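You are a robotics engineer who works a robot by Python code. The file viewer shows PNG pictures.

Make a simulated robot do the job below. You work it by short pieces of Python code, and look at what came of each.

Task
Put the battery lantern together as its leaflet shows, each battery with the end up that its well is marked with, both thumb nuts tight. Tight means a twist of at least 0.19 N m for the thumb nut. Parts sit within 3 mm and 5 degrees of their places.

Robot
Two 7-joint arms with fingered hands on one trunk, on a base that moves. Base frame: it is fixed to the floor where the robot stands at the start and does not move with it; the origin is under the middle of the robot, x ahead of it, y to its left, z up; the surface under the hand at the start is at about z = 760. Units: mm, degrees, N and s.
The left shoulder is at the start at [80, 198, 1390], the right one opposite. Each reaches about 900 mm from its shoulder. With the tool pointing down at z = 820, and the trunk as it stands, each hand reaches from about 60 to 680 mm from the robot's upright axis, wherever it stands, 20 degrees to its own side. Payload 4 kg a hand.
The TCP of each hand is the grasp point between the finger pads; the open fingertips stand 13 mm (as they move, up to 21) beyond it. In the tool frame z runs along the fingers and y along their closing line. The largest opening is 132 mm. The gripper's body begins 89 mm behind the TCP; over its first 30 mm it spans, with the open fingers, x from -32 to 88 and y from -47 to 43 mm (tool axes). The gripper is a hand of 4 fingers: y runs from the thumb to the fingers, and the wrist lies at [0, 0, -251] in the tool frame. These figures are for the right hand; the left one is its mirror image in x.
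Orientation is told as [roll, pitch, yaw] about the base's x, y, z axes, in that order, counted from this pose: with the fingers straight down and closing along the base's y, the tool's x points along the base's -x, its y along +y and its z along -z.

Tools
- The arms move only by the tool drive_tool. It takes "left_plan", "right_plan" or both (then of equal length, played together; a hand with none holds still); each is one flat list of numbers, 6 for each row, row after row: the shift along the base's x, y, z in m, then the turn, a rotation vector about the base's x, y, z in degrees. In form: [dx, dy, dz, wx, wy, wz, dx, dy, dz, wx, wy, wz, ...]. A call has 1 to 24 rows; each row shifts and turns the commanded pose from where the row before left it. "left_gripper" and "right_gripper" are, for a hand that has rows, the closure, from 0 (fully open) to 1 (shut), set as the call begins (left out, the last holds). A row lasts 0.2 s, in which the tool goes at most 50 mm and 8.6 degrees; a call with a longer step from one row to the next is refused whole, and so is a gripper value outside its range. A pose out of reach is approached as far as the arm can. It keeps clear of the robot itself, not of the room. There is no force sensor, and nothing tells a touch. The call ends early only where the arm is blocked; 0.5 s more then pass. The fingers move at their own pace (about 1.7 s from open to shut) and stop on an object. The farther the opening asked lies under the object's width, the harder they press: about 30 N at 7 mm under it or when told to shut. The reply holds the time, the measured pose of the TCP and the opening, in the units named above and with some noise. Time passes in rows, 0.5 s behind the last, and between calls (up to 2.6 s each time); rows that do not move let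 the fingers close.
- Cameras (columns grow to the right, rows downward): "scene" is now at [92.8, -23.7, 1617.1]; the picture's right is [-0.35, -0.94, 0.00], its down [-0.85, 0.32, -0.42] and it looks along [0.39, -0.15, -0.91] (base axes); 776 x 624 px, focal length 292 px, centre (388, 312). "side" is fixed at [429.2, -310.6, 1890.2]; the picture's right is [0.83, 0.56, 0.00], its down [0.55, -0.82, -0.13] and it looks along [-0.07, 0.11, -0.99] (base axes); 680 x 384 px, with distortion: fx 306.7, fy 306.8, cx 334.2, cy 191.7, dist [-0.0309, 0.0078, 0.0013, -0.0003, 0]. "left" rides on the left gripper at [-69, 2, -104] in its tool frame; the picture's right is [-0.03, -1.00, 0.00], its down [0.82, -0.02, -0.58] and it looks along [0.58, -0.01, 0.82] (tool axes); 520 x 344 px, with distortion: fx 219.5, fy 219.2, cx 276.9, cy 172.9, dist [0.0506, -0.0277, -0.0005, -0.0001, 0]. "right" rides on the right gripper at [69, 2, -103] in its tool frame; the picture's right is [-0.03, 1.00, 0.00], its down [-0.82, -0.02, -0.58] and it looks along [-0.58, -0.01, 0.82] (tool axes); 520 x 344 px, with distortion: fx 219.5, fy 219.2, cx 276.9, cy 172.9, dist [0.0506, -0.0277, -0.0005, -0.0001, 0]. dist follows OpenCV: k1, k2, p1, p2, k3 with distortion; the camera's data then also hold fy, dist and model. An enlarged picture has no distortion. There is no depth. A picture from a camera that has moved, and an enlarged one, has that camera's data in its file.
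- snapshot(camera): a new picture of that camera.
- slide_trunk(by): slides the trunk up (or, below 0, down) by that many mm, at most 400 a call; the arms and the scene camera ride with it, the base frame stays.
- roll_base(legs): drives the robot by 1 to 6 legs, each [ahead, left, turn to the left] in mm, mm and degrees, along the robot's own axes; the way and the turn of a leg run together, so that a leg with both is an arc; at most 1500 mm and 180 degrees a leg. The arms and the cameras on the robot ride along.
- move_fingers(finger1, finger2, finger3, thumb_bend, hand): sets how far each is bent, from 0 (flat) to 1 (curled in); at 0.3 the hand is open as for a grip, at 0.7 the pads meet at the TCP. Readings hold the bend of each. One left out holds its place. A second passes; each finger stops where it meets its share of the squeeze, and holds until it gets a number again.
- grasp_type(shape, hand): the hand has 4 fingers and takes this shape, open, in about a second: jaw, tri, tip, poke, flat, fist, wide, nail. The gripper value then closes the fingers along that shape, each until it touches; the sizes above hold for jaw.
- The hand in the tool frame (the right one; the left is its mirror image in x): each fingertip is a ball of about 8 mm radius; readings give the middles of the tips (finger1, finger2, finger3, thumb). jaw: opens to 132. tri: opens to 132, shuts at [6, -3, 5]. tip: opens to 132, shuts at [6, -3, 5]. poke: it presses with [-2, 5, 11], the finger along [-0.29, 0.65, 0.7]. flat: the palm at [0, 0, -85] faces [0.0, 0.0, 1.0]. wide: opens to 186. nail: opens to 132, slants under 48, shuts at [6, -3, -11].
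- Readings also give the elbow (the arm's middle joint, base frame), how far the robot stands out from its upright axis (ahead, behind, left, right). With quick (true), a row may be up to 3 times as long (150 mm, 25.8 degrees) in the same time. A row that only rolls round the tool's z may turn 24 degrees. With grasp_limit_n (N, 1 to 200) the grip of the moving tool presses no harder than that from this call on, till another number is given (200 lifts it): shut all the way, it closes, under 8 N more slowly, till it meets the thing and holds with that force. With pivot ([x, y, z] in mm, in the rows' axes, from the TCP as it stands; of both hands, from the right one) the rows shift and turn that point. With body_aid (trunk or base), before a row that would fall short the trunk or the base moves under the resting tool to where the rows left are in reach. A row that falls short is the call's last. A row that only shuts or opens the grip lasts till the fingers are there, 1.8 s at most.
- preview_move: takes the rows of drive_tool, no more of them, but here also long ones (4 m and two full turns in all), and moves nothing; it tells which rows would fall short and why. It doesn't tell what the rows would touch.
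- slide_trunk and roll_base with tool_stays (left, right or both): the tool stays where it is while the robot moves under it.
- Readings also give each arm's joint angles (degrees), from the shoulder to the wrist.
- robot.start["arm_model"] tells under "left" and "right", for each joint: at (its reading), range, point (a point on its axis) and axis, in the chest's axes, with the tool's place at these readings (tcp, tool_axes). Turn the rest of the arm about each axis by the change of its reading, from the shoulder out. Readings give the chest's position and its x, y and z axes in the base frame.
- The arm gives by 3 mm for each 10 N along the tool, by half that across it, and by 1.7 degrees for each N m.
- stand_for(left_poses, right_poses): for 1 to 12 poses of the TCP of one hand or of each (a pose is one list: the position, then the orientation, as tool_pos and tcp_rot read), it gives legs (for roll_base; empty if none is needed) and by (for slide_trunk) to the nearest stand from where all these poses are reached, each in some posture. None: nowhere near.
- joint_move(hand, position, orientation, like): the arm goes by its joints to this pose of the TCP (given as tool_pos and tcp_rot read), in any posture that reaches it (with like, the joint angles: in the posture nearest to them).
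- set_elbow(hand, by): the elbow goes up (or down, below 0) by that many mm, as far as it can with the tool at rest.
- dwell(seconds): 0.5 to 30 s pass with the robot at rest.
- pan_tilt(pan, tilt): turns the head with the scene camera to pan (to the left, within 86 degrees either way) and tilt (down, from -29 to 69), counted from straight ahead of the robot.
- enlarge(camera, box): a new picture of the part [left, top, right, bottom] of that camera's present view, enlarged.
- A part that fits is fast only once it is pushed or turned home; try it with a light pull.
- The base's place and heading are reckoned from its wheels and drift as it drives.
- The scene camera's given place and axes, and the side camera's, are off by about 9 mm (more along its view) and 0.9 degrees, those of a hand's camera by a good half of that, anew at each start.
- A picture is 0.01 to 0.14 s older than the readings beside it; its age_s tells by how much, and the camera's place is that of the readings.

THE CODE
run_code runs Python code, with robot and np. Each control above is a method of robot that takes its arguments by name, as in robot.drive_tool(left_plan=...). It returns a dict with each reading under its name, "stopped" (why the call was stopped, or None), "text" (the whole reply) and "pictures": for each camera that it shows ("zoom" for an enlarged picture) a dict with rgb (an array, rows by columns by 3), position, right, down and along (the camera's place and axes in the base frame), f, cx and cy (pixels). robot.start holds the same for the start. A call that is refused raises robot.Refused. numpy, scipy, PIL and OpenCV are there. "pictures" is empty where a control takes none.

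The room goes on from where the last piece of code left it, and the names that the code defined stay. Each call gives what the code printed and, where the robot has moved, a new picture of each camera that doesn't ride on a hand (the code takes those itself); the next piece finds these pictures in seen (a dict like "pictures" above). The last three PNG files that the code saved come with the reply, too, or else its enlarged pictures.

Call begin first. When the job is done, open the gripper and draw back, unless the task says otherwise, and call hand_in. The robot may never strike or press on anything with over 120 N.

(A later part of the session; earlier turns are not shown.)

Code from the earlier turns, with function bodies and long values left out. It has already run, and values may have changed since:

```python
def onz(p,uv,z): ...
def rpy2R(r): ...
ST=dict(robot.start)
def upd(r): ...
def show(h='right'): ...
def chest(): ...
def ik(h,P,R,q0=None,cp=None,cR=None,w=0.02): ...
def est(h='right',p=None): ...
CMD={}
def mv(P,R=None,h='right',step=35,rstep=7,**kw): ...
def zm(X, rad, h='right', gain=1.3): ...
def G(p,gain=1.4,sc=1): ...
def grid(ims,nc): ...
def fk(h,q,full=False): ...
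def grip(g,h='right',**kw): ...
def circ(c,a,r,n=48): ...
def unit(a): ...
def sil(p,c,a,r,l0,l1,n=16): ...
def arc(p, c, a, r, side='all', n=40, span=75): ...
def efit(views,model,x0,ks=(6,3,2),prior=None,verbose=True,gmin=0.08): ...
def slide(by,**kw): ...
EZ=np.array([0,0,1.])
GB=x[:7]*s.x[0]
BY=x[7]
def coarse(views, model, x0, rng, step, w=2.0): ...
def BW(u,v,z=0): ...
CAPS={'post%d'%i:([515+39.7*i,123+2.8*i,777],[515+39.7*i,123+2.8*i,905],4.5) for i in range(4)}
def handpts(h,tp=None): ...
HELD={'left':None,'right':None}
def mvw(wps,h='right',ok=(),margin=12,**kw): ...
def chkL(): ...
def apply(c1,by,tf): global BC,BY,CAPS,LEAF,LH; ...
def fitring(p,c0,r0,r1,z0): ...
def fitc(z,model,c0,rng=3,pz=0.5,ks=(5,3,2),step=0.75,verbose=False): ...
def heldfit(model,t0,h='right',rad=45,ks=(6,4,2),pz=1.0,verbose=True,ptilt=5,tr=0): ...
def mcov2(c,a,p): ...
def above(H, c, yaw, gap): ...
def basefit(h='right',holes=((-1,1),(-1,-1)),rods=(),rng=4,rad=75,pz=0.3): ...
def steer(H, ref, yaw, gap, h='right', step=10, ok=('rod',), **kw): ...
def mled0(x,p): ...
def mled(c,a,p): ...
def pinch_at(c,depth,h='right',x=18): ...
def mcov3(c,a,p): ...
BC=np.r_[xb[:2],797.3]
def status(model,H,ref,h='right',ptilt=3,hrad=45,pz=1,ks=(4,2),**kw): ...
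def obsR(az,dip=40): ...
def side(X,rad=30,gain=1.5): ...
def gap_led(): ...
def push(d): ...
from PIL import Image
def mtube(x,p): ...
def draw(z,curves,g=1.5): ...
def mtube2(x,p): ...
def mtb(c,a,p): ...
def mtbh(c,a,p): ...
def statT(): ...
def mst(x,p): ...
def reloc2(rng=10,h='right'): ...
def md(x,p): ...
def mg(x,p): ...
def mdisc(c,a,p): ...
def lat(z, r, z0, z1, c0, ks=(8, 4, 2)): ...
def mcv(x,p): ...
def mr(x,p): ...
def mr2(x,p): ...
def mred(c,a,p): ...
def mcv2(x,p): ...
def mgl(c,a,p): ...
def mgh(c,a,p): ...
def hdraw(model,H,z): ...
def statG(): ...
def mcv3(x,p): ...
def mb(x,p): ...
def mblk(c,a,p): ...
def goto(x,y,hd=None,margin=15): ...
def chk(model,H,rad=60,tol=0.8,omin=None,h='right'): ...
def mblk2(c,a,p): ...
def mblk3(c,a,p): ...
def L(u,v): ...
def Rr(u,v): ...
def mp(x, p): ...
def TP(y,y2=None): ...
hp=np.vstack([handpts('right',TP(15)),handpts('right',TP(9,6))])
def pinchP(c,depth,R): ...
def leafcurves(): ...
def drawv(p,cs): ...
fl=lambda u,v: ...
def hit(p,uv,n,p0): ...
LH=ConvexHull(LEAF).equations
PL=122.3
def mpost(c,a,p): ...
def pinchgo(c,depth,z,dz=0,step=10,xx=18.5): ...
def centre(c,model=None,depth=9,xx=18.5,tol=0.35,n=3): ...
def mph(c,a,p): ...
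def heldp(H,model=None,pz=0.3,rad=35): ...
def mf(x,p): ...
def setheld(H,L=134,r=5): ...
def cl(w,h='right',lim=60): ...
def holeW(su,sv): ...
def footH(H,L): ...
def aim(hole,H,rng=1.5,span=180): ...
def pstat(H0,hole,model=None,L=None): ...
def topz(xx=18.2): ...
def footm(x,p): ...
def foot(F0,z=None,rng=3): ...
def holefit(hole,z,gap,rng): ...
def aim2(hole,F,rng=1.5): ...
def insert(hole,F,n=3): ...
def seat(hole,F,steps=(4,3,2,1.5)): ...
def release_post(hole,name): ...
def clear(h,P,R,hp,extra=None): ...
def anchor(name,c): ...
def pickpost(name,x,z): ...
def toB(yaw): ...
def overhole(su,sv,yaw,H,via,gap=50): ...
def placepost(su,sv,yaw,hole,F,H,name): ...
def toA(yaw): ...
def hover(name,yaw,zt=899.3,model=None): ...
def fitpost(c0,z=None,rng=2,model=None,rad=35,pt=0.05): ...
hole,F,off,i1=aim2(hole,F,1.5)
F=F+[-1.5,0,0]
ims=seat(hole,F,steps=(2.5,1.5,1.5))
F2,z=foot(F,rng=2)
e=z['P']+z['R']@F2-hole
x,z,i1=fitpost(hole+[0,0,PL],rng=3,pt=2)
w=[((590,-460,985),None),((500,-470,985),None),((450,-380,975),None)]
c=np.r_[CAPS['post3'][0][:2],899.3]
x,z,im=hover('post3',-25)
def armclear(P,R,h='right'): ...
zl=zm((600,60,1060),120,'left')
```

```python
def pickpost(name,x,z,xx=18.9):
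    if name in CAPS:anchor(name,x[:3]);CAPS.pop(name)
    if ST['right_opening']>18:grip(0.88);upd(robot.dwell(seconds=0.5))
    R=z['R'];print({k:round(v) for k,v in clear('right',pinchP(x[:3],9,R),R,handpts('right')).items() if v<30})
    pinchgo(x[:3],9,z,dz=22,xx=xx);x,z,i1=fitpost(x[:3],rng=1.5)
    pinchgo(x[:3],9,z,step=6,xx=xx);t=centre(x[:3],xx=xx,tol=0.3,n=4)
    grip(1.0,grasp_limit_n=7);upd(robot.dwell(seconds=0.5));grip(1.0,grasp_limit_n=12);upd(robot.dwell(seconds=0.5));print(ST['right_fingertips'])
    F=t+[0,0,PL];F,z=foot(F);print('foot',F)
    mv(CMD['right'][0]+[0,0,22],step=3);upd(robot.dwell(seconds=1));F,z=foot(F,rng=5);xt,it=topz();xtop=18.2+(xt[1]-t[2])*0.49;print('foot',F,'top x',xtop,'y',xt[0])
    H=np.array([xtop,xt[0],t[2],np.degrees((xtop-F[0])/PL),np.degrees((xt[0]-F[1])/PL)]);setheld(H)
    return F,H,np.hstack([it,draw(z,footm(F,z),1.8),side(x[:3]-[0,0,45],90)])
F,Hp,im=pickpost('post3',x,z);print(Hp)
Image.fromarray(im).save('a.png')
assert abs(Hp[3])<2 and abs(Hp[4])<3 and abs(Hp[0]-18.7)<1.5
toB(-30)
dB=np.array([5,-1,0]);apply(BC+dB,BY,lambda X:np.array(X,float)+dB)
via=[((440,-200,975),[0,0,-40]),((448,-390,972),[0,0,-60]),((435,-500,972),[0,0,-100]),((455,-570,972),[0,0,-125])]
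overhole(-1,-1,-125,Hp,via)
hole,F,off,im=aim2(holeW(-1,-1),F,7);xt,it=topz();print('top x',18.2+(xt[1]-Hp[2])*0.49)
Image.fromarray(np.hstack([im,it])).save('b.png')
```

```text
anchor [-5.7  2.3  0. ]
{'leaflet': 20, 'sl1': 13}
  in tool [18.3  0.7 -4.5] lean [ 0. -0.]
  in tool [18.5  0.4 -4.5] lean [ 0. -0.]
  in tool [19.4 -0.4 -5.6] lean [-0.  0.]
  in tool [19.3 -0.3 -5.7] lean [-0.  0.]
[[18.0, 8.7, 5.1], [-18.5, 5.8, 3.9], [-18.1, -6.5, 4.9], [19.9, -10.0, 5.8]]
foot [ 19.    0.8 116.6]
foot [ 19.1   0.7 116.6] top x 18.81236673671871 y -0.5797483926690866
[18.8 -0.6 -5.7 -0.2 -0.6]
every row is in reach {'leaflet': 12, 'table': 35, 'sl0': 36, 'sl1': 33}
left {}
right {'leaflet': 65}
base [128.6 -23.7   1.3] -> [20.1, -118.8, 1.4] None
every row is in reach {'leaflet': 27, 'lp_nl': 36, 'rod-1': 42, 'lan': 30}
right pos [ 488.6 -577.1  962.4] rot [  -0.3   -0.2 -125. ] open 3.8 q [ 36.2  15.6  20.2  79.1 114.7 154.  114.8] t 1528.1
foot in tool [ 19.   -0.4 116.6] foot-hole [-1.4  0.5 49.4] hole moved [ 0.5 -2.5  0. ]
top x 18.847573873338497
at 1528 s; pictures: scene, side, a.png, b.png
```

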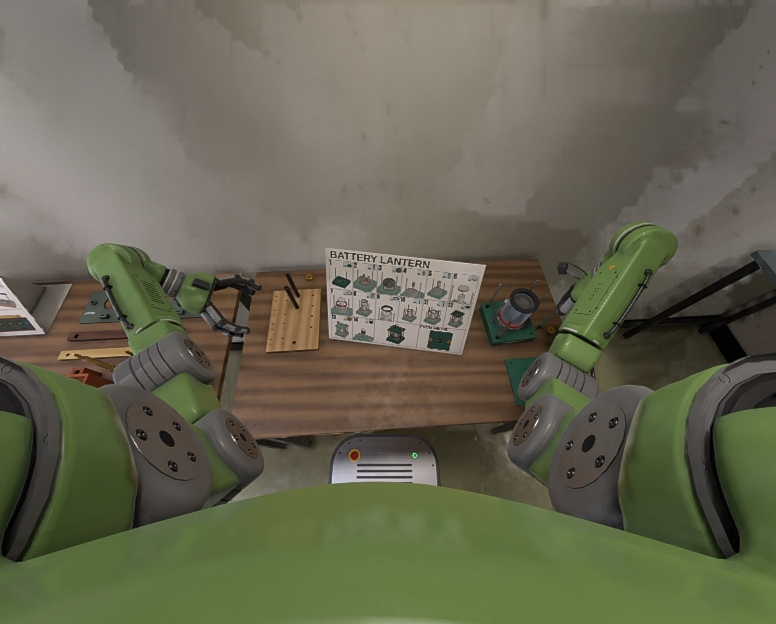

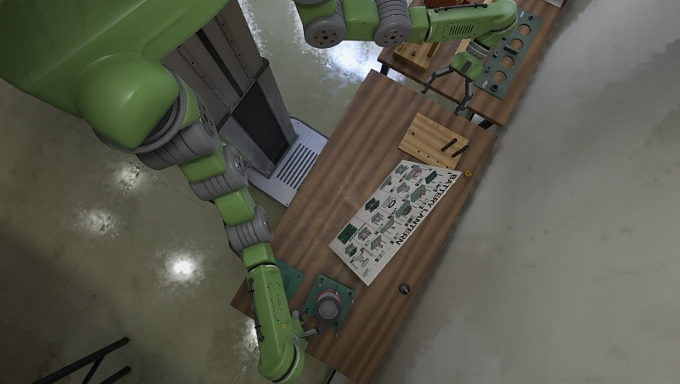

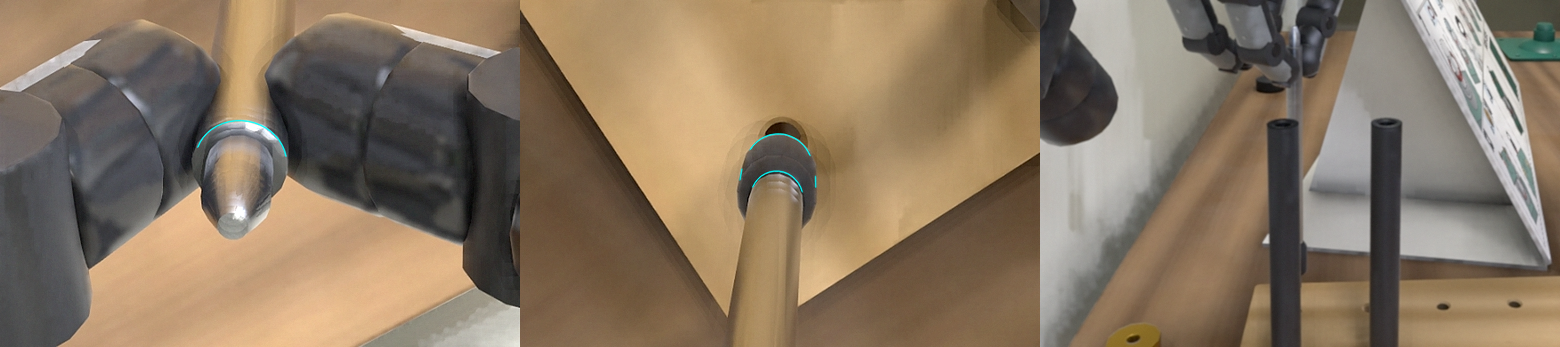

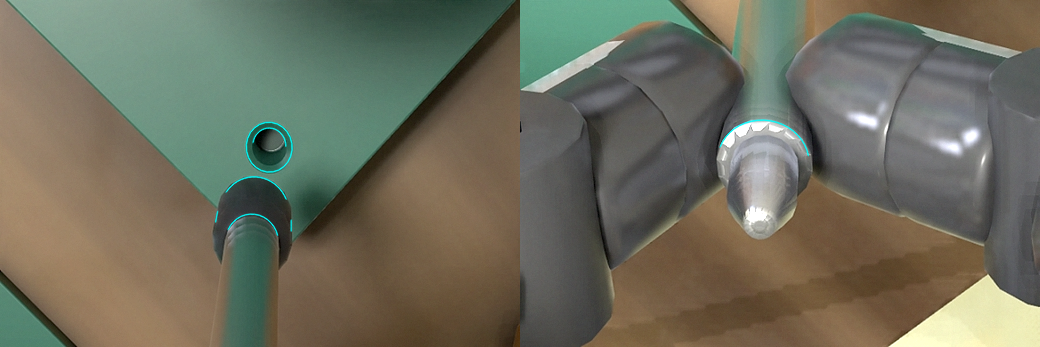

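```python
hole,F,Hp,ims=placepost(-1,-1,-125,hole,F,Hp,'lp_nr')
F2,z=foot(F,rng=2);e=z['P']+z['R']@F2-hole
Image.fromarray(np.hstack(ims)).save('a.png')
assert e[2]<10.5 and np.hypot(*(F2-F)[:2])<1.5
ims=seat(hole,F,steps=(4,3,2,1.5,1.5))
F2,z=foot(F,rng=2);e=z['P']+z['R']@F2-hole
assert e[2]<2
i1=release_post(hole,'lp_nr')
Image.fromarray(np.hstack([ims[-1],i1])).save('b.png')
```

```text
H [18.8 -0.4 -5.7 -0.1 -0. ]
foot in tool [ 19.   -0.5 116.6] foot-hole [ 0.3  0.7 29.6] hole moved [-0.9  0.2  0. ]
foot in tool [ 19.   -0.6 116.6] foot-hole [-0.5  0.7 26.4] hole moved [-0.4  0.3  0. ]
foot in tool [ 19.   -0.5 116.6] foot-hole [-0.5  0.7 26.4] hole moved [ 0.1 -0.   0. ]
at 15 [ 0.6 -0.1 -0. ] [ 1.8 -1.1 14.2]
at 8 [ 0.7 -0.2 -0. ] [1.4 0.3 6.9] top [-0.1  0.1] [0.8 0.2 1.3]
foot-hole [2.2 0.4 4.1] foot in hand [ 0.6 -0.4 -0. ] top [0.1 0. ] cmd-meas [-0.   0.1  0.1]
foot-hole [1.  0.7 0.6] foot in hand [ 0.8 -0.5 -0. ] top [ 0.1 -0. ] cmd-meas [ 1.2 -0.1  0.6]
foot-hole [ 1.8  0.5 -0.7] foot in hand [ 0.5 -0.6 -0. ] top [ 0.1 -0.3] cmd-meas [ 0.2  0.1 -0. ]
foot-hole [1.  0.8 0.2] foot in hand [-0.  -0.2 -0. ] top [-0.1 -0. ] cmd-meas [ 1.3 -0.6 -2.4]
foot-hole [ 1.   0.7 -0.2] foot in hand [-0.5 -0.5 -0. ] top [-0.2 -0.5] cmd-meas [ 1.  -0.6 -3.5]
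post top rel hole [  1.4   0.4 122.3] lean(mm over 120) [-0.  0.]
at 1545 s; pictures: scene, side, a.png, b.png
```

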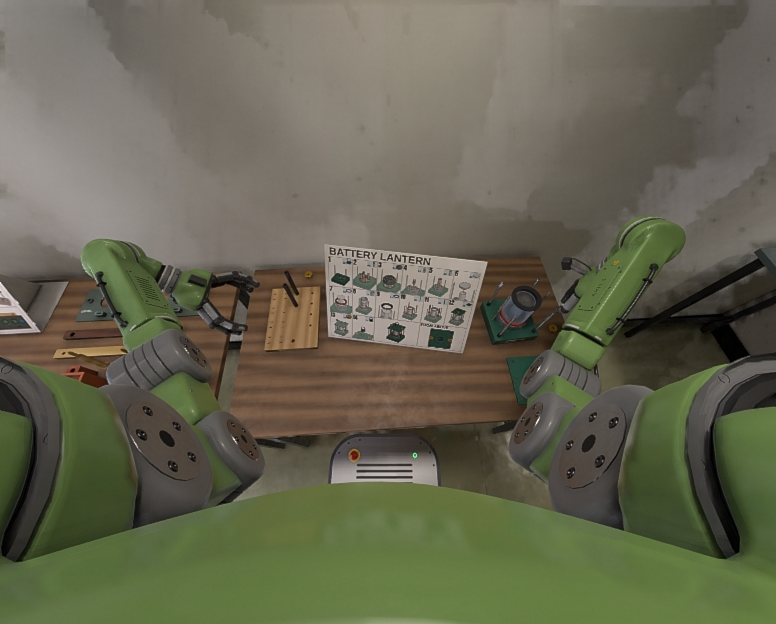

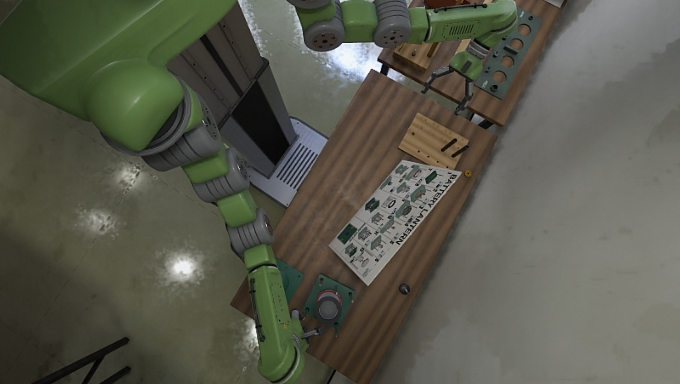

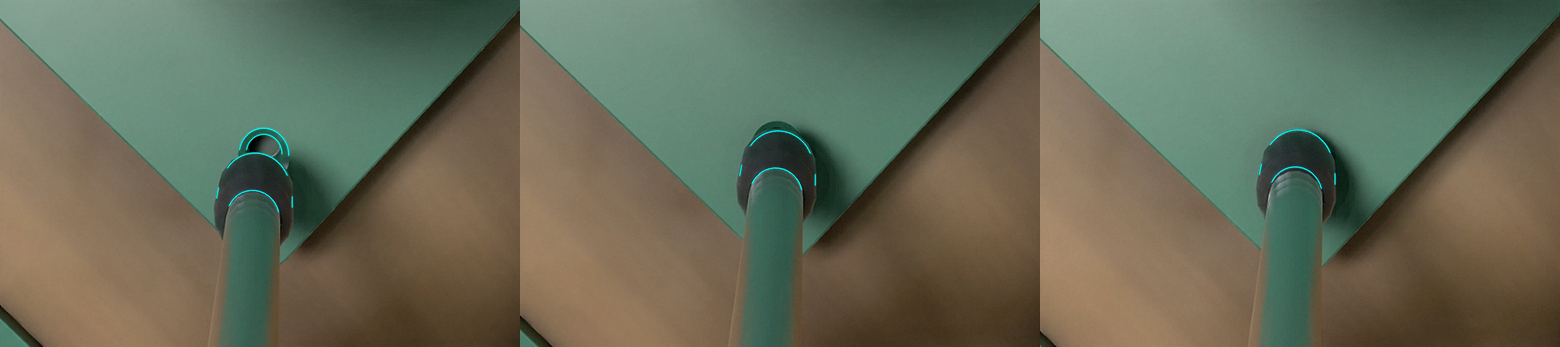

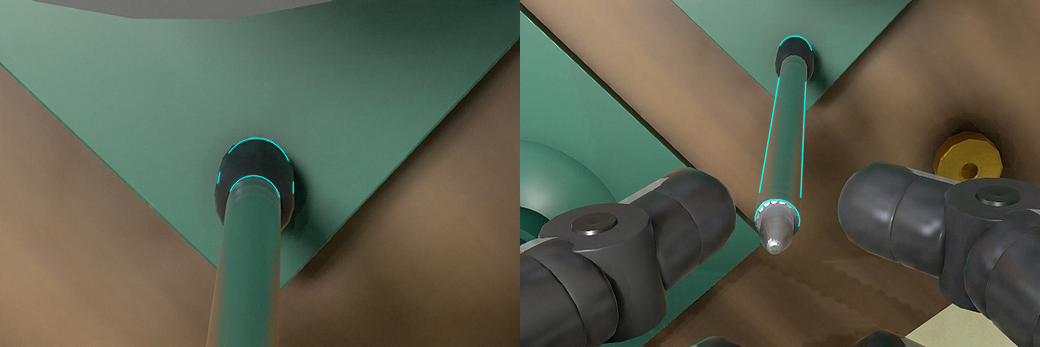

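```python
mvw([((470,-540,980),[0,0,-60]),((450,-380,975),[0,0,20])],step=25)
for sv,y in((1,98),(-1,-82)):
    R=rpy2R([0,0,y]);c=BW(0,sv*GB[5],122)
    print(sv,{k:round(v) for k,v in clear('right',pinchP(c,9,R),R,np.vstack([handpts('right',TP(18)),handpts('right',TP(12,6))])).items() if v<35})
    q,e=ik('right',pinchP(c+[0,0,165],9,R),R);print(np.round(q),e,ST['chest position'])
toA(110)
dB=np.array([-5,2,0]);apply(BC+dB,BY,lambda X:np.array(X,float)+dB)
grip(0.83)
c=np.r_[CAPS['sl0'][0][:2],899.];R=rpy2R([0,0,170]);P=pinchP(c,9,R)
w=[((505,150,975),R),(P+[0,0,45],R)];cl(w);mvw(w,step=20);upd(robot.dwell(seconds=0.5));show('right')
zr=zm(c-[0,0,25],35);zl=zm(c-[0,0,60],70,'left')
Image.fromarray(np.hstack([G(zr,2),G(zl,1.6)[::-1,::-1]])).resize((1560,520)).save('a.png')
```

```text
1 {'leaflet': 23, 'lp_nl': 8, 'lp_fl': 7, 'rod+1': 0, 'lan': 8}
[ 17.  -7.  89.  32. 118. 150. -85.] 0.017519341590127906 [24.6, -113.5, 1396.9]
-1 {'lp_fr': 9, 'lp_nr': 9, 'rod-1': 0, 'lan': 8}
[ 32.  23.  48.  46. 108. 162.  69.] 0.013621361464299849 [24.6, -113.5, 1396.9]
every row is in reach {'leaflet': 55}
left {}
right {'leaflet': 62}
base [  20.1 -118.8    1.4] -> [129.6, -20.6, 1.2] None
every row is in reach {'leaflet': 51, 'sl0': 27, 'sl1': 43}
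right pos [568.8 187.8 938.5] rot [  0.2   0.  170. ] open 22.4 q [-47.7  21.1  41.6  33.6 139.7 118.6 -71.1] t 1563.2
at 1563 s; pictures: scene, side, a.png
```

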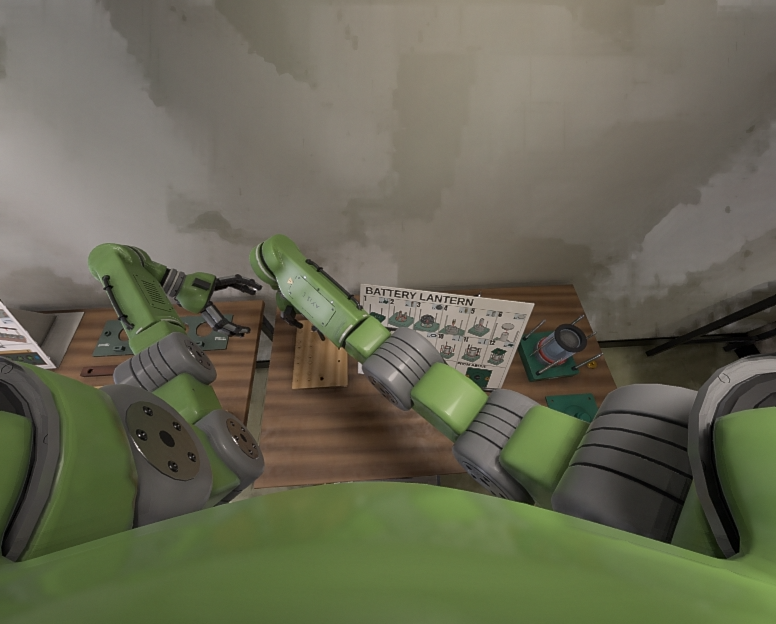

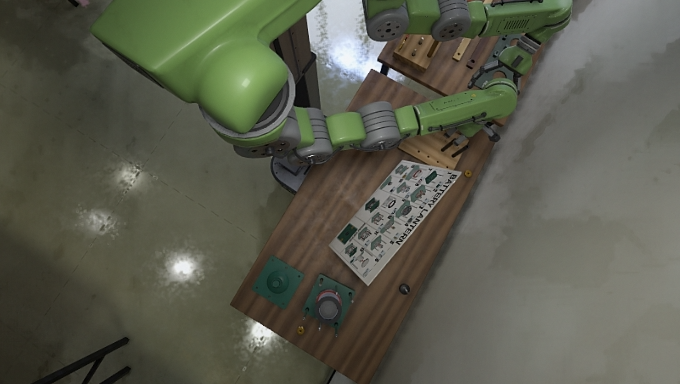

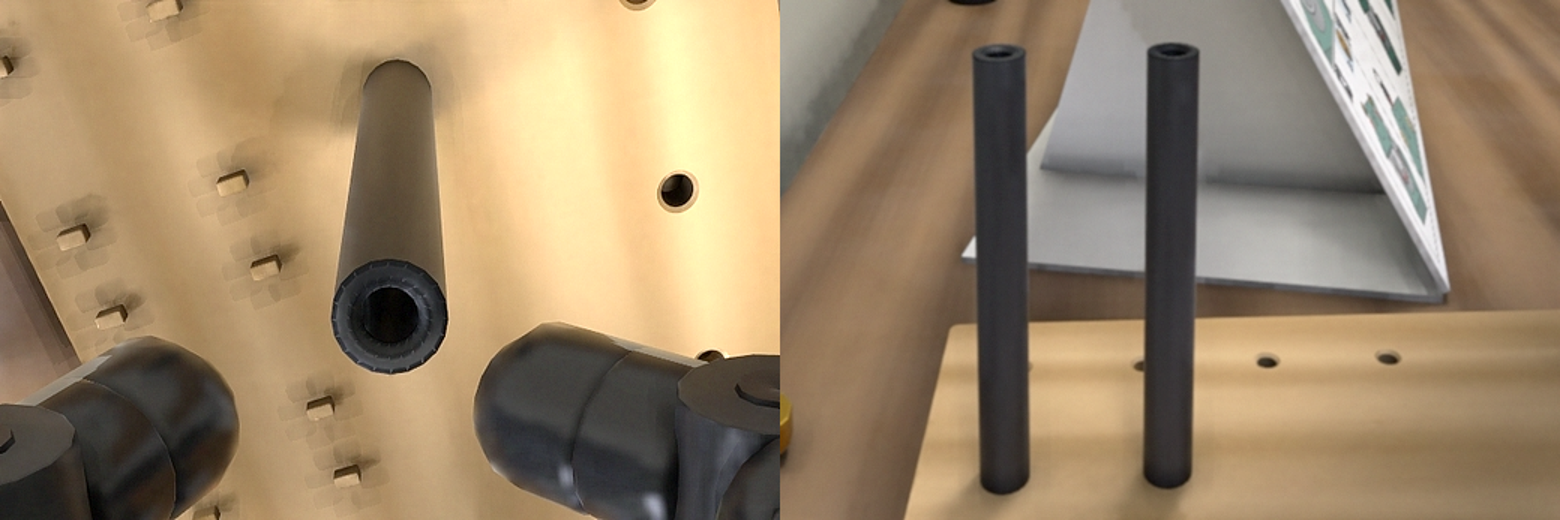

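```python
def ms(x,p):
    c=np.array(x[:3]);o=sil(p,c,EZ,x[3],-110,-6,14)+[arc(p,c-[0,0,x[4]],EZ,x[3]-0.2,'near',span=60),arc(p,c-[0,0,0.3],EZ,x[3]-0.1,'far',span=70)]
    return o
s0=onz(zr,(390/1.5,317/1.5),899)
xs=efit([zr,zl],ms,np.r_[s0,6.6,122],ks=(6,4,2),prior=[9,9,9,2,9])
Image.fromarray(np.hstack([draw(zr,ms(xs,zr),2),draw(zl,ms(xs,zl),1.6)[::-1,::-1]])).resize((1560,520)).save('b.png')
SR,SLn=xs[3],xs[4];SZ=xs[2]
def msl(c,a,p):
    a=unit(a);return sil(p,c,a,SR,-100,-12,12)+[arc(p,c-a*SLn,a,SR-0.2,'near',span=65,n=30),arc(p,c-a*0.3,a,SR-0.1,'far',span=85,n=40)]
x,z,im=fitpost(xs[:3],model=msl);print(x)
Image.fromarray(im).save('a.png')
```

```text
fit [582.85 182.26 898.61   6.94 122.89] med 0.26 ok 1.0
[582.9 182.3 898.6  -0.1   0. ]
at 1563 s; pictures: b.png, a.png
```

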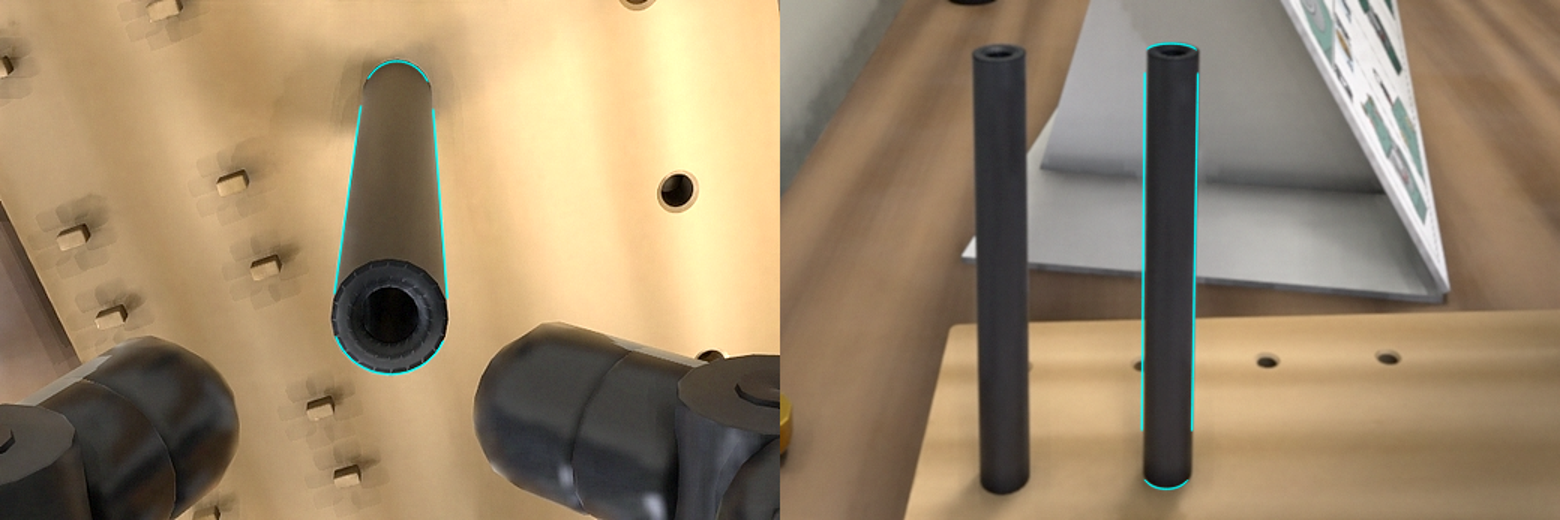

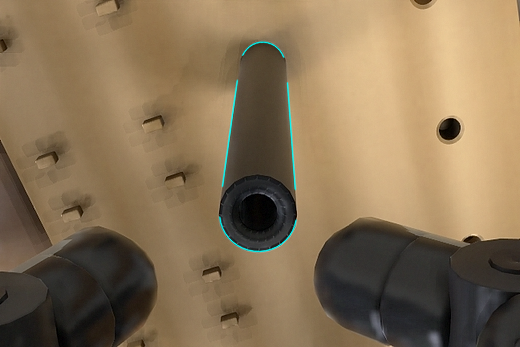

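```python
def mslh(c,a,p):
    a=unit(a);return sil(p,c,a,SR,-105,-55,12)+[arc(p,c-a*SLn,a,SR-0.2,'near',span=65,n=30),arc(p,c-a*0.3,a,SR-0.1,'far',span=50,n=30)]
def picksl(name,x,z,xx=18.9):
    if name in CAPS:anchor(name,x[:3]);CAPS.pop(name)
    R=z['R'];print({k:round(v) for k,v in clear('right',pinchP(x[:3],8,R),R,handpts('right')).items() if v<30})
    pinchgo(x[:3],8,z,dz=22,xx=xx);x,z,i1=fitpost(x[:3],rng=1.5,model=msl)
    pinchgo(x[:3],8,z,step=6,xx=xx);t=centre(x[:3],model=msl,xx=xx,tol=0.3,n=4)
    grip(1.0,grasp_limit_n=7);upd(robot.dwell(seconds=0.5));grip(1.0,grasp_limit_n=12);upd(robot.dwell(seconds=0.5));print(ST['right_fingertips'])
    H,z,i1=heldp(t,mslh,pz=0.05)
    mv(CMD['right'][0]+[0,0,8],step=3);H,z,i2=heldp(H,mslh,pz=0.05);s1=side(x[:3]-[0,0,110],25)
    mv(CMD['right'][0]+[0,0,22],step=4);upd(robot.dwell(seconds=1));H,z,i3=heldp(H,mslh,pz=0.05);setheld(H,SLn,7)
    return H,grid([i1,i3,s1,side(x[:3]-[0,0,100],25)],2)
Hs,im=picksl('sl0',x,z)
Image.fromarray(im).save('a.png')
```

```text
anchor [ 0.3 -0.4  0. ]
{'sl1': 28}
  in tool [18.9 -0.2 -3. ] lean [-0.2  0. ]
[[18.1, 13.0, 4.9], [-18.0, 4.5, 5.7], [-18.4, -5.2, 3.6], [19.0, -10.7, 5.0]]
held [18.52  1.22 -3.   -0.2   0.64] 1.83
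held [18.48  1.2  -3.   -0.17  0.62] 1.79
held [18.49  1.07 -3.   -0.21  0.01] 1.88
at 1573 s; pictures: scene, side, a.png
```

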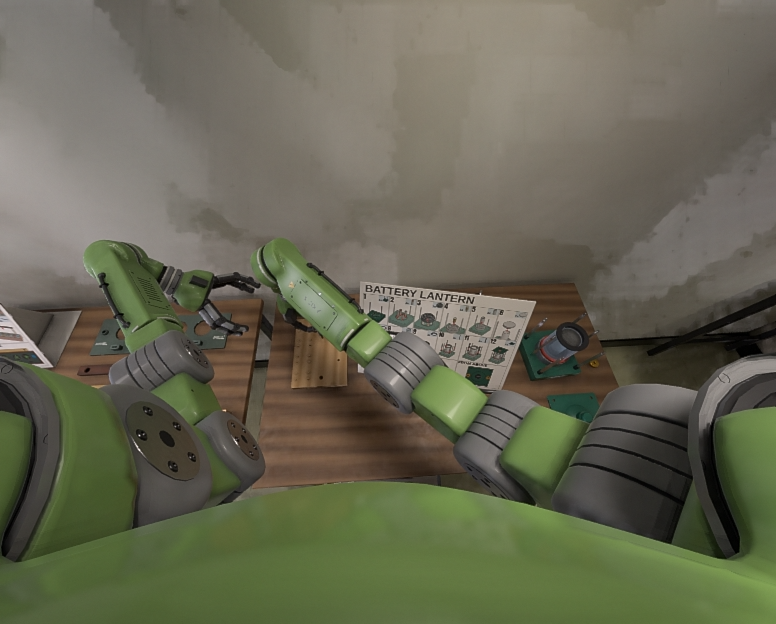

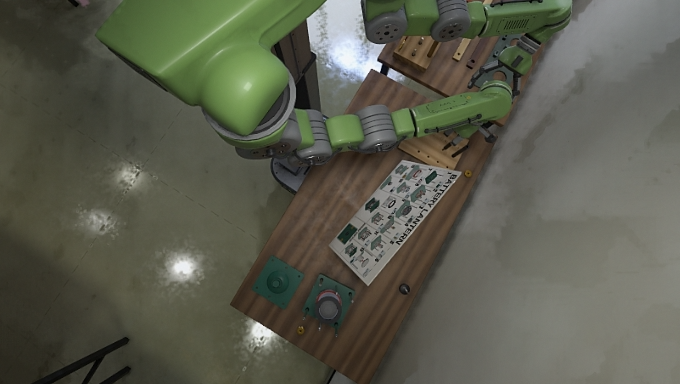

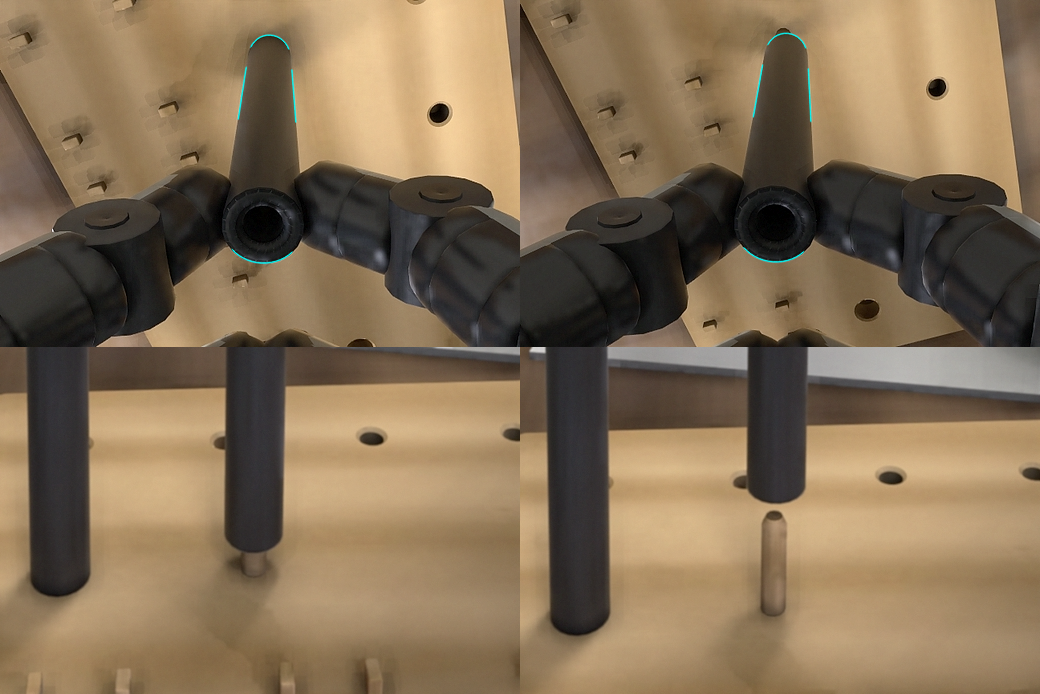

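```python
def toB2(yaw,x=-15,y=-110):
    p=CMD['right'][0];w=[((p[0]-3,p[1],975),None),((495,130,975),None),((470,60,985),[0,0,yaw])];cl(w);mvw(w,step=18,margin=8)
    goto(x,y);assert ST['right_fingertips'][0][1]-ST['right_fingertips'][3][1]>20
toB2(110)
up_=ST['trunk travel left (down, up)'][1];print(up_)
if up_>12: slide(float(up_-5))
dB=np.array([5,-2,0]);apply(BC+dB,BY,lambda X:np.array(X,float)+dB)
def rodW(sv): return BW(0,sv*GB[5],140.7)
P_,R_=above(footH(Hs,SLn),rodW(1),98,32);print(P_)
w=[((425,-200,985),[0,0,98]),((430,-400,985),None),((425,-500,1000),None),((455,-520,1075),None),(P_,R_)];cl(w);show('right')
Hs,z,im=heldp(Hs,mslh,pz=0.05);Image.fromarray(im).save('a.png')
```

```text
every row is in reach {'leaflet': 23, 'table': 54, 'sl1': 35}
left {}
right {'leaflet': 49}
base [129.6 -20.6   1.2] -> [-7.0, -108.6, 1.4] None
38.0
chest [-7.1, -106.8, 1424.4] None
[ 536.7 -426.8 1090. ]
every row is in reach {'leaflet': 43, 'lp_nl': 44, 'lp_nr': 49, 'rod+1': 32, 'lan': 45}
right pos [ 330.2  -23.8 1016.3] rot [ -0.1  -0.1 110.4] open 4.1 q [-46.1 -22.5  68.7  67.7 118.  150.2 -34.8] t 1581.3
held [18.56  0.98 -3.01 -0.12 -0.3 ] 1.6
at 1581 s; pictures: scene, side, a.png
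```

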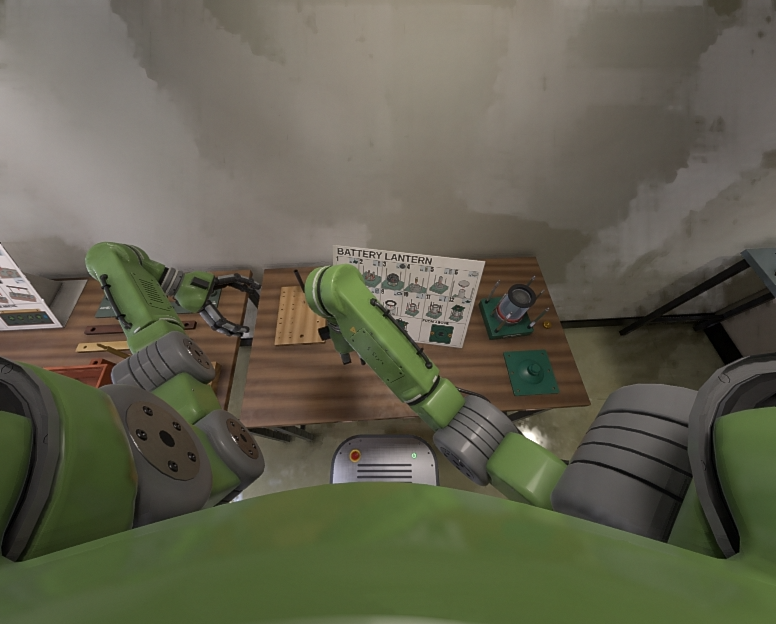

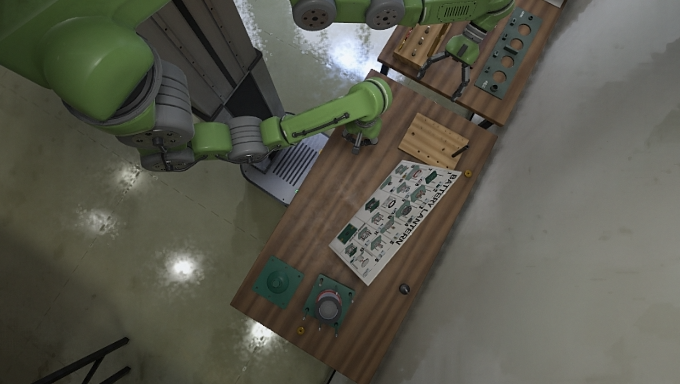

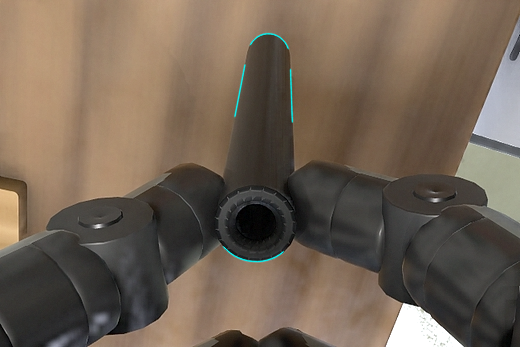

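```python
mvw(w,step=20);upd(robot.dwell(seconds=0.7));show('right')
Hs,z,i1=heldp(Hs,mslh,pz=0.05)
zz=zm(rodW(1),30)
def mrod(x,p): return sil(p,x,EZ,2.81,-110,-20,12)+[arc(p,x-[0,0,140.7],EZ,2.81,'near',span=60,n=20),arc(p,x-[0,0,1.5],EZ,2.85,'far',span=70,n=30)]
Image.fromarray(np.hstack([i1,draw(zz,mrod(rodW(1),zz)),G(zz,1.6)])).save('a.png')
```

```text
right pos [ 537.  -426.4 1090.7] rot [-0.2  0.  98. ] open 4.4 q [ 16.6   3.6  72.1  38.6 117.4 151.3 -85.8] t 1591.3
held [18.63  1.46 -3.01  0.01  1.02] 2.04
at 1591 s; pictures: scene, side, a.png
```

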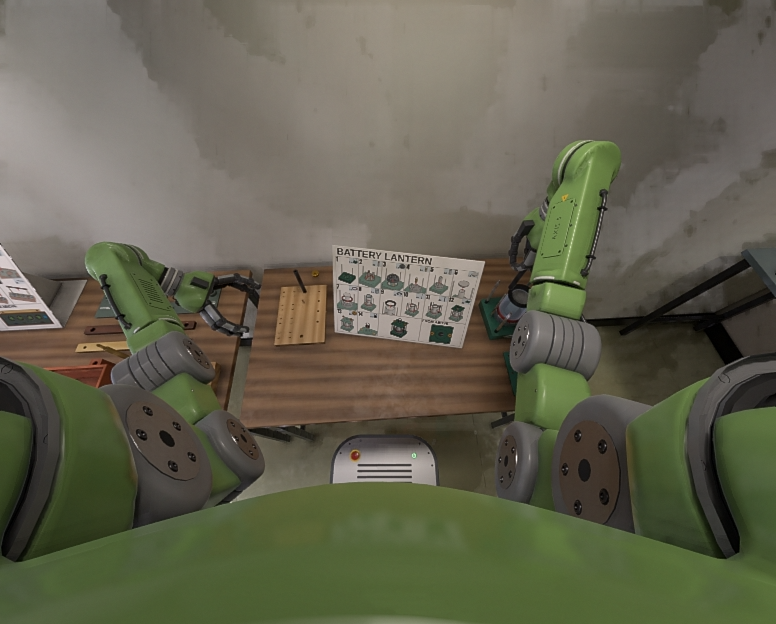

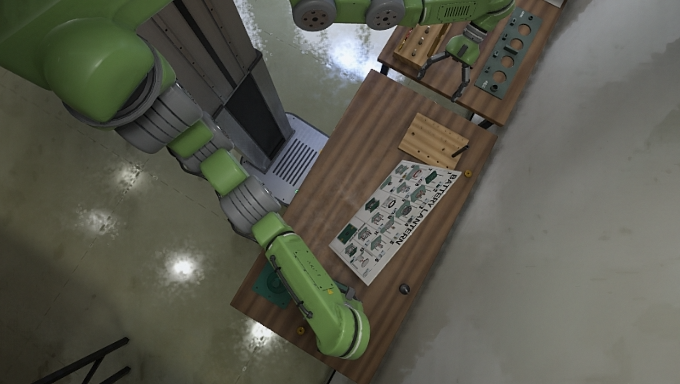

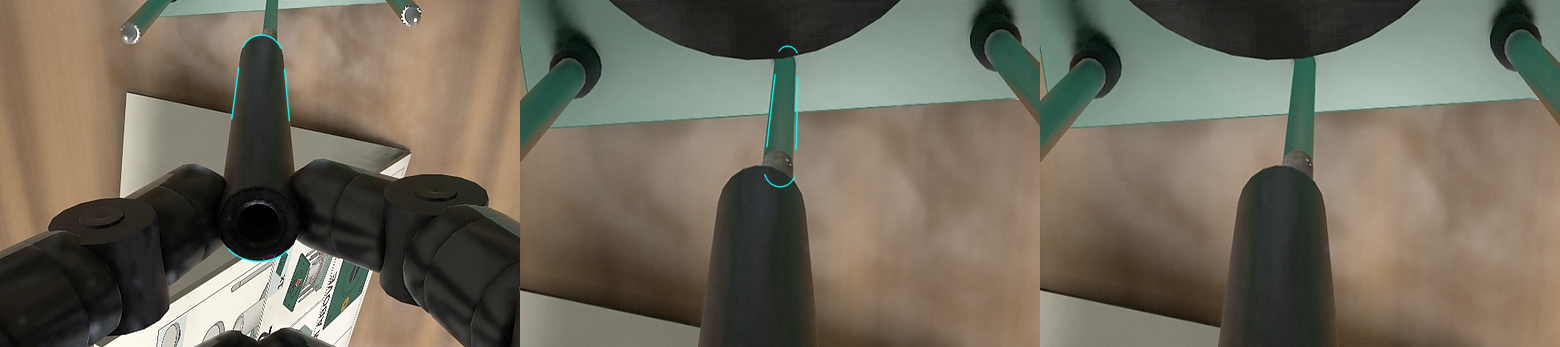

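```python
def rodfit(tip,rng=6):
    z=zm(tip,30)
    m=lambda x,p:sil(p,x,EZ,2.81,-100,-20,12)+[arc(p,x-[0,0,1.5],EZ,2.85,'far',span=80,n=30),circ(x,EZ,1.9,20)]
    x=coarse([z],m,tip,{0:rng,1:rng},0.5,w=1.5);x=efit([z],m,x,ks=(3,2),prior=[9,9,0.02],verbose=False);return x,z,draw(z,m(x,z),1.6)
def oversl(sv,yaw,H):
    mv(CMD['right'][0]-CMD['right'][1][:,0]*12,step=6);upd(robot.dwell(seconds=0.7))
    tip,z,i1=rodfit(rodW(sv));print('tip moved',tip-rodW(sv));dB=tip-rodW(sv);apply(BC+dB,BY,lambda X:np.array(X,float)+dB)
    H,_,_=heldp(H,mslh,pz=0.05);P_,R_=above(footH(H,SLn),tip,yaw,8)
    mv(CMD['right'][0]+P_-z['P'],R_@z['R'].T@CMD['right'][1],step=6);upd(robot.dwell(seconds=0.7))
    H2,z,i2=heldp(H,mslh,pz=0.05);b=z['P']+z['R']@footH(H2,SLn)[:3];print('bottom-tip',b-tip)
    zz=zm(tip,30);i3=draw(zz,sil(zz,tip,EZ,2.81,-100,-20,12)+[arc(zz,b,EZ,SR-0.2,'near',span=65)],1.6)
    return tip,H2,b-tip,np.hstack([i1,i2,i3])
tip,Hs,off,im=oversl(1,98,Hs)
Image.fromarray(im).save('a.png')
```

```text
tip moved [1.1 1.9 0. ]
held [18.54  1.03 -3.01 -0.06  0.43] 2.12
held [18.49  0.94 -3.01 -0.09  0.27] 2.03
bottom-tip [-0.3 -1.2  7.2]
at 1595 s; pictures: scene, side, a.png
```

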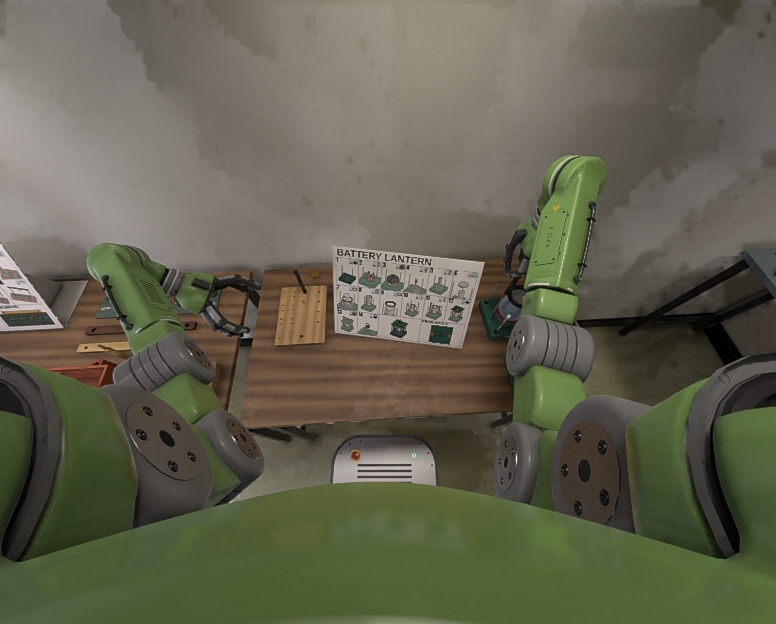

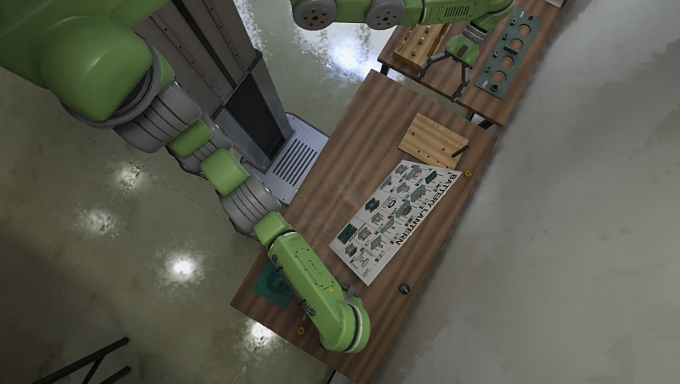

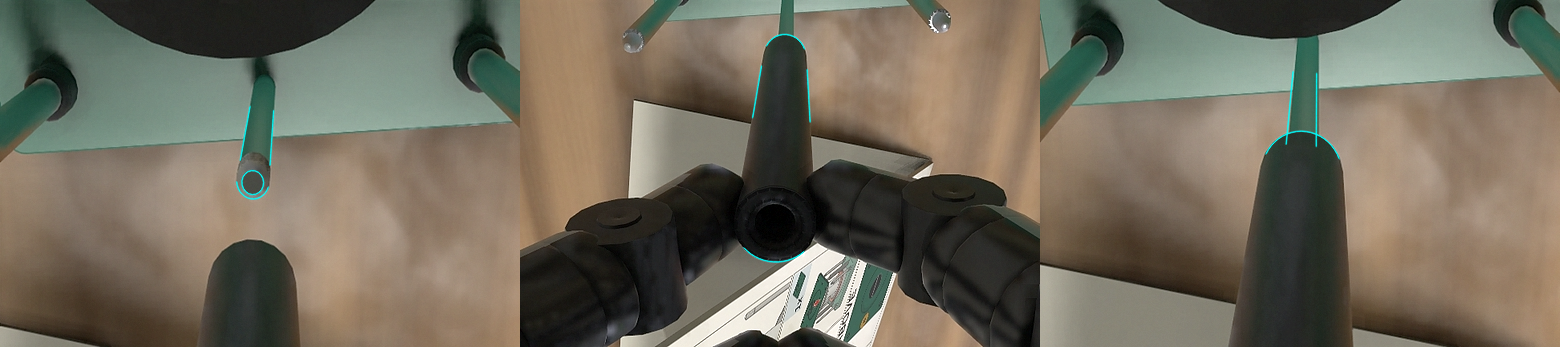

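```python
def slidedown(tip,H,off,steps):
    ims=[]
    if off is not None: mv(CMD['right'][0]-[off[0]*0.7,off[1]*0.7,0])
    for d in steps:
        mv(CMD['right'][0]-[0,0,d],step=min(max(d/4,2),7));upd(robot.dwell(seconds=0.5))
        H2,z,im=heldp(H,mslh,pz=0.05);b=z['P']+z['R']@footH(H2,SLn)[:3];t=z['P']+z['R']@H2[:3]
        print('   bottom above base %.1f'%(b[2]-BC[2]),'bottom-rod',np.round((b-tip)[:2],1),'top-rod',np.round((t-tip)[:2],1),'cmd-meas',np.round(CMD['right'][0]-z['P'],1));ims.append(im)
        if abs(H2[0]-H[0])>1.0 or abs(H2[3]-H[3])>2 or abs(H2[4]-H[4])>2:print('CHANGED');return ims,False
        if 25<b[2]-BC[2]<110:
            e=(t-tip)[:2]
            if np.hypot(*e)>0.8: mv(CMD['right'][0]-[e[0]*0.6,e[1]*0.6,0])
    return ims,True
ims,ok=slidedown(tip,Hs,off,(11,8,20,35,35))
Image.fromarray(np.hstack(ims[:1]+ims[-2:])).save('a.png')
```

```text
held [18.55  0.85 -3.01 -0.07  0.19] 1.99
   bottom above base 137.2 bottom-rod [ 0.1 -0.2] top-rod [ 0.5 -0.2] cmd-meas [-0.3  1.6 -0.7]
held [18.55  0.88 -3.01 -0.08  0.2 ] 2.0
   bottom above base 128.7 bottom-rod [ 0.5 -0.3] top-rod [ 0.9 -0.3] cmd-meas [-0.7  1.8 -0.1]
held [18.56  0.84 -3.01 -0.06  0.14] 2.16
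   bottom above base 108.8 bottom-rod [-0.7 -0.5] top-rod [-0.1 -0.4] cmd-meas [ 0.4  1.8 -0.2]
held [18.54  0.83 -3.01 -0.06  0.1 ] 2.31
   bottom above base 74.7 bottom-rod [ 0.3 -0.2] top-rod [ 0.9 -0.2] cmd-meas [-0.7  1.7 -1.1]
held [18.53  0.83 -3.01 -0.23  0.1 ] 1.87
   bottom above base 39.3 bottom-rod [-1.1  0.6] top-rod [-0.5  1. ] cmd-meas [ 0.3  0.7 -0.7]
at 1605 s; pictures: scene, side, a.png
```

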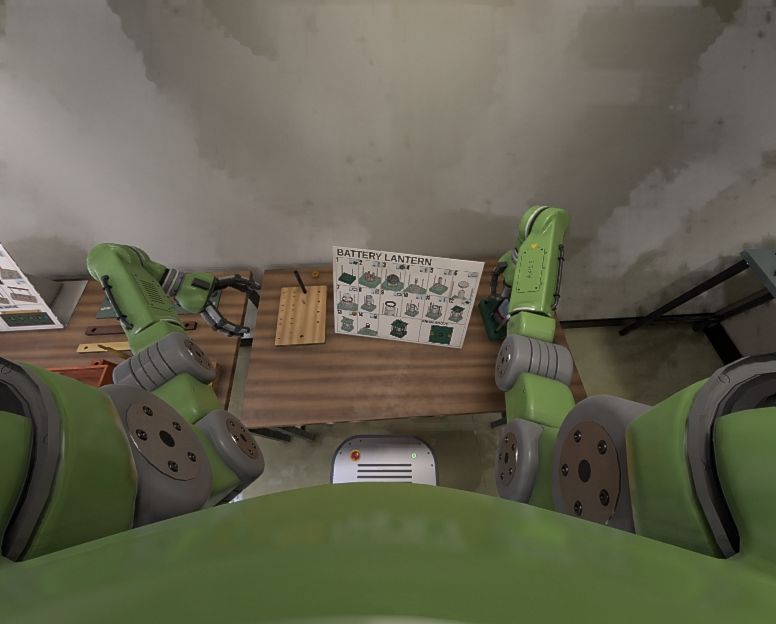

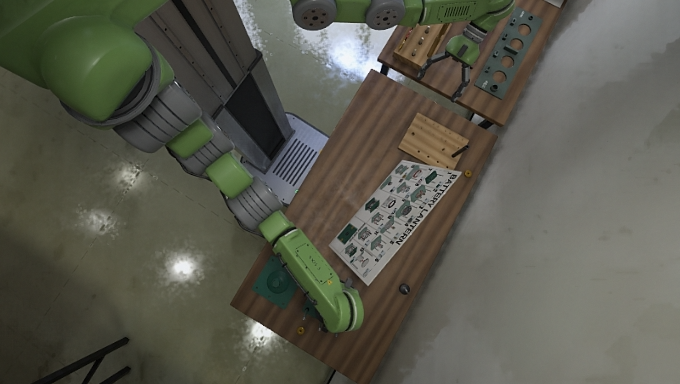

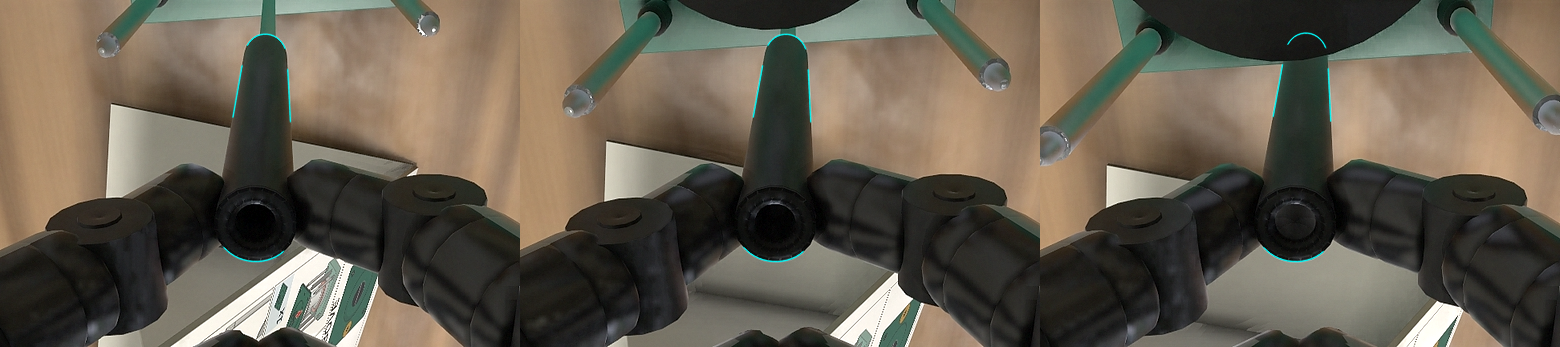

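```python
def finish_sl(tip,H):
    P,R=est();g=(P+R@footH(H,SLn)[:3])[2]-BC[2];print('gap',g)
    mv(CMD['right'][0]-[0,0,g-6],step=6);upd(robot.dwell(seconds=0.5));ims=[]
    for d in(0,4,2,1):
        if d:mv(CMD['right'][0]-[0,0,d],step=2);upd(robot.dwell(seconds=0.5))
        P,R=est();print('gap %.1f'%((P+R@footH(H,SLn)[:3])[2]-BC[2]),np.round(CMD['right'][0]-P,1))
    ims.append(G(zm(tip-[0,0,18],50),1.6))
    grip(0.86);upd(robot.dwell(seconds=0.7));HELD['right']=None;print(ST['right_fingertips'])
    mv(CMD['right'][0]+[0,0,25],step=5);upd(robot.dwell(seconds=0.5));ims.append(G(zm(tip-[0,0,18],30),1.6))
    mv(CMD['right'][0]+[0,0,40],step=10);return np.hstack(ims)
im=finish_sl(tip,Hs)
mvw([((450,-380,985),[0,0,60])],step=25)
z3=robot.enlarge(camera='scene',box=[472,268,562,342])['pictures']['zoom']
Image.fromarray(im).save('a.png');Image.fromarray(G(z3,1.3)).save('b.png')
```

```text
gap 38.922854509236004
gap 6.8 [-0.4  2.1 -1.1]
gap 2.3 [-0.9  0.5 -0.6]
gap 0.4 [-0.6  1.  -0.8]
gap -1.3 [-0.2  0.8 -0. ]
[[18.3, 16.9, 5.2], [-16.8, 16.7, 4.9], [-17.5, -16.7, 4.5], [19.3, -16.0, 6.4]]
at 1618 s; pictures: scene, side, a.png, b.png
```

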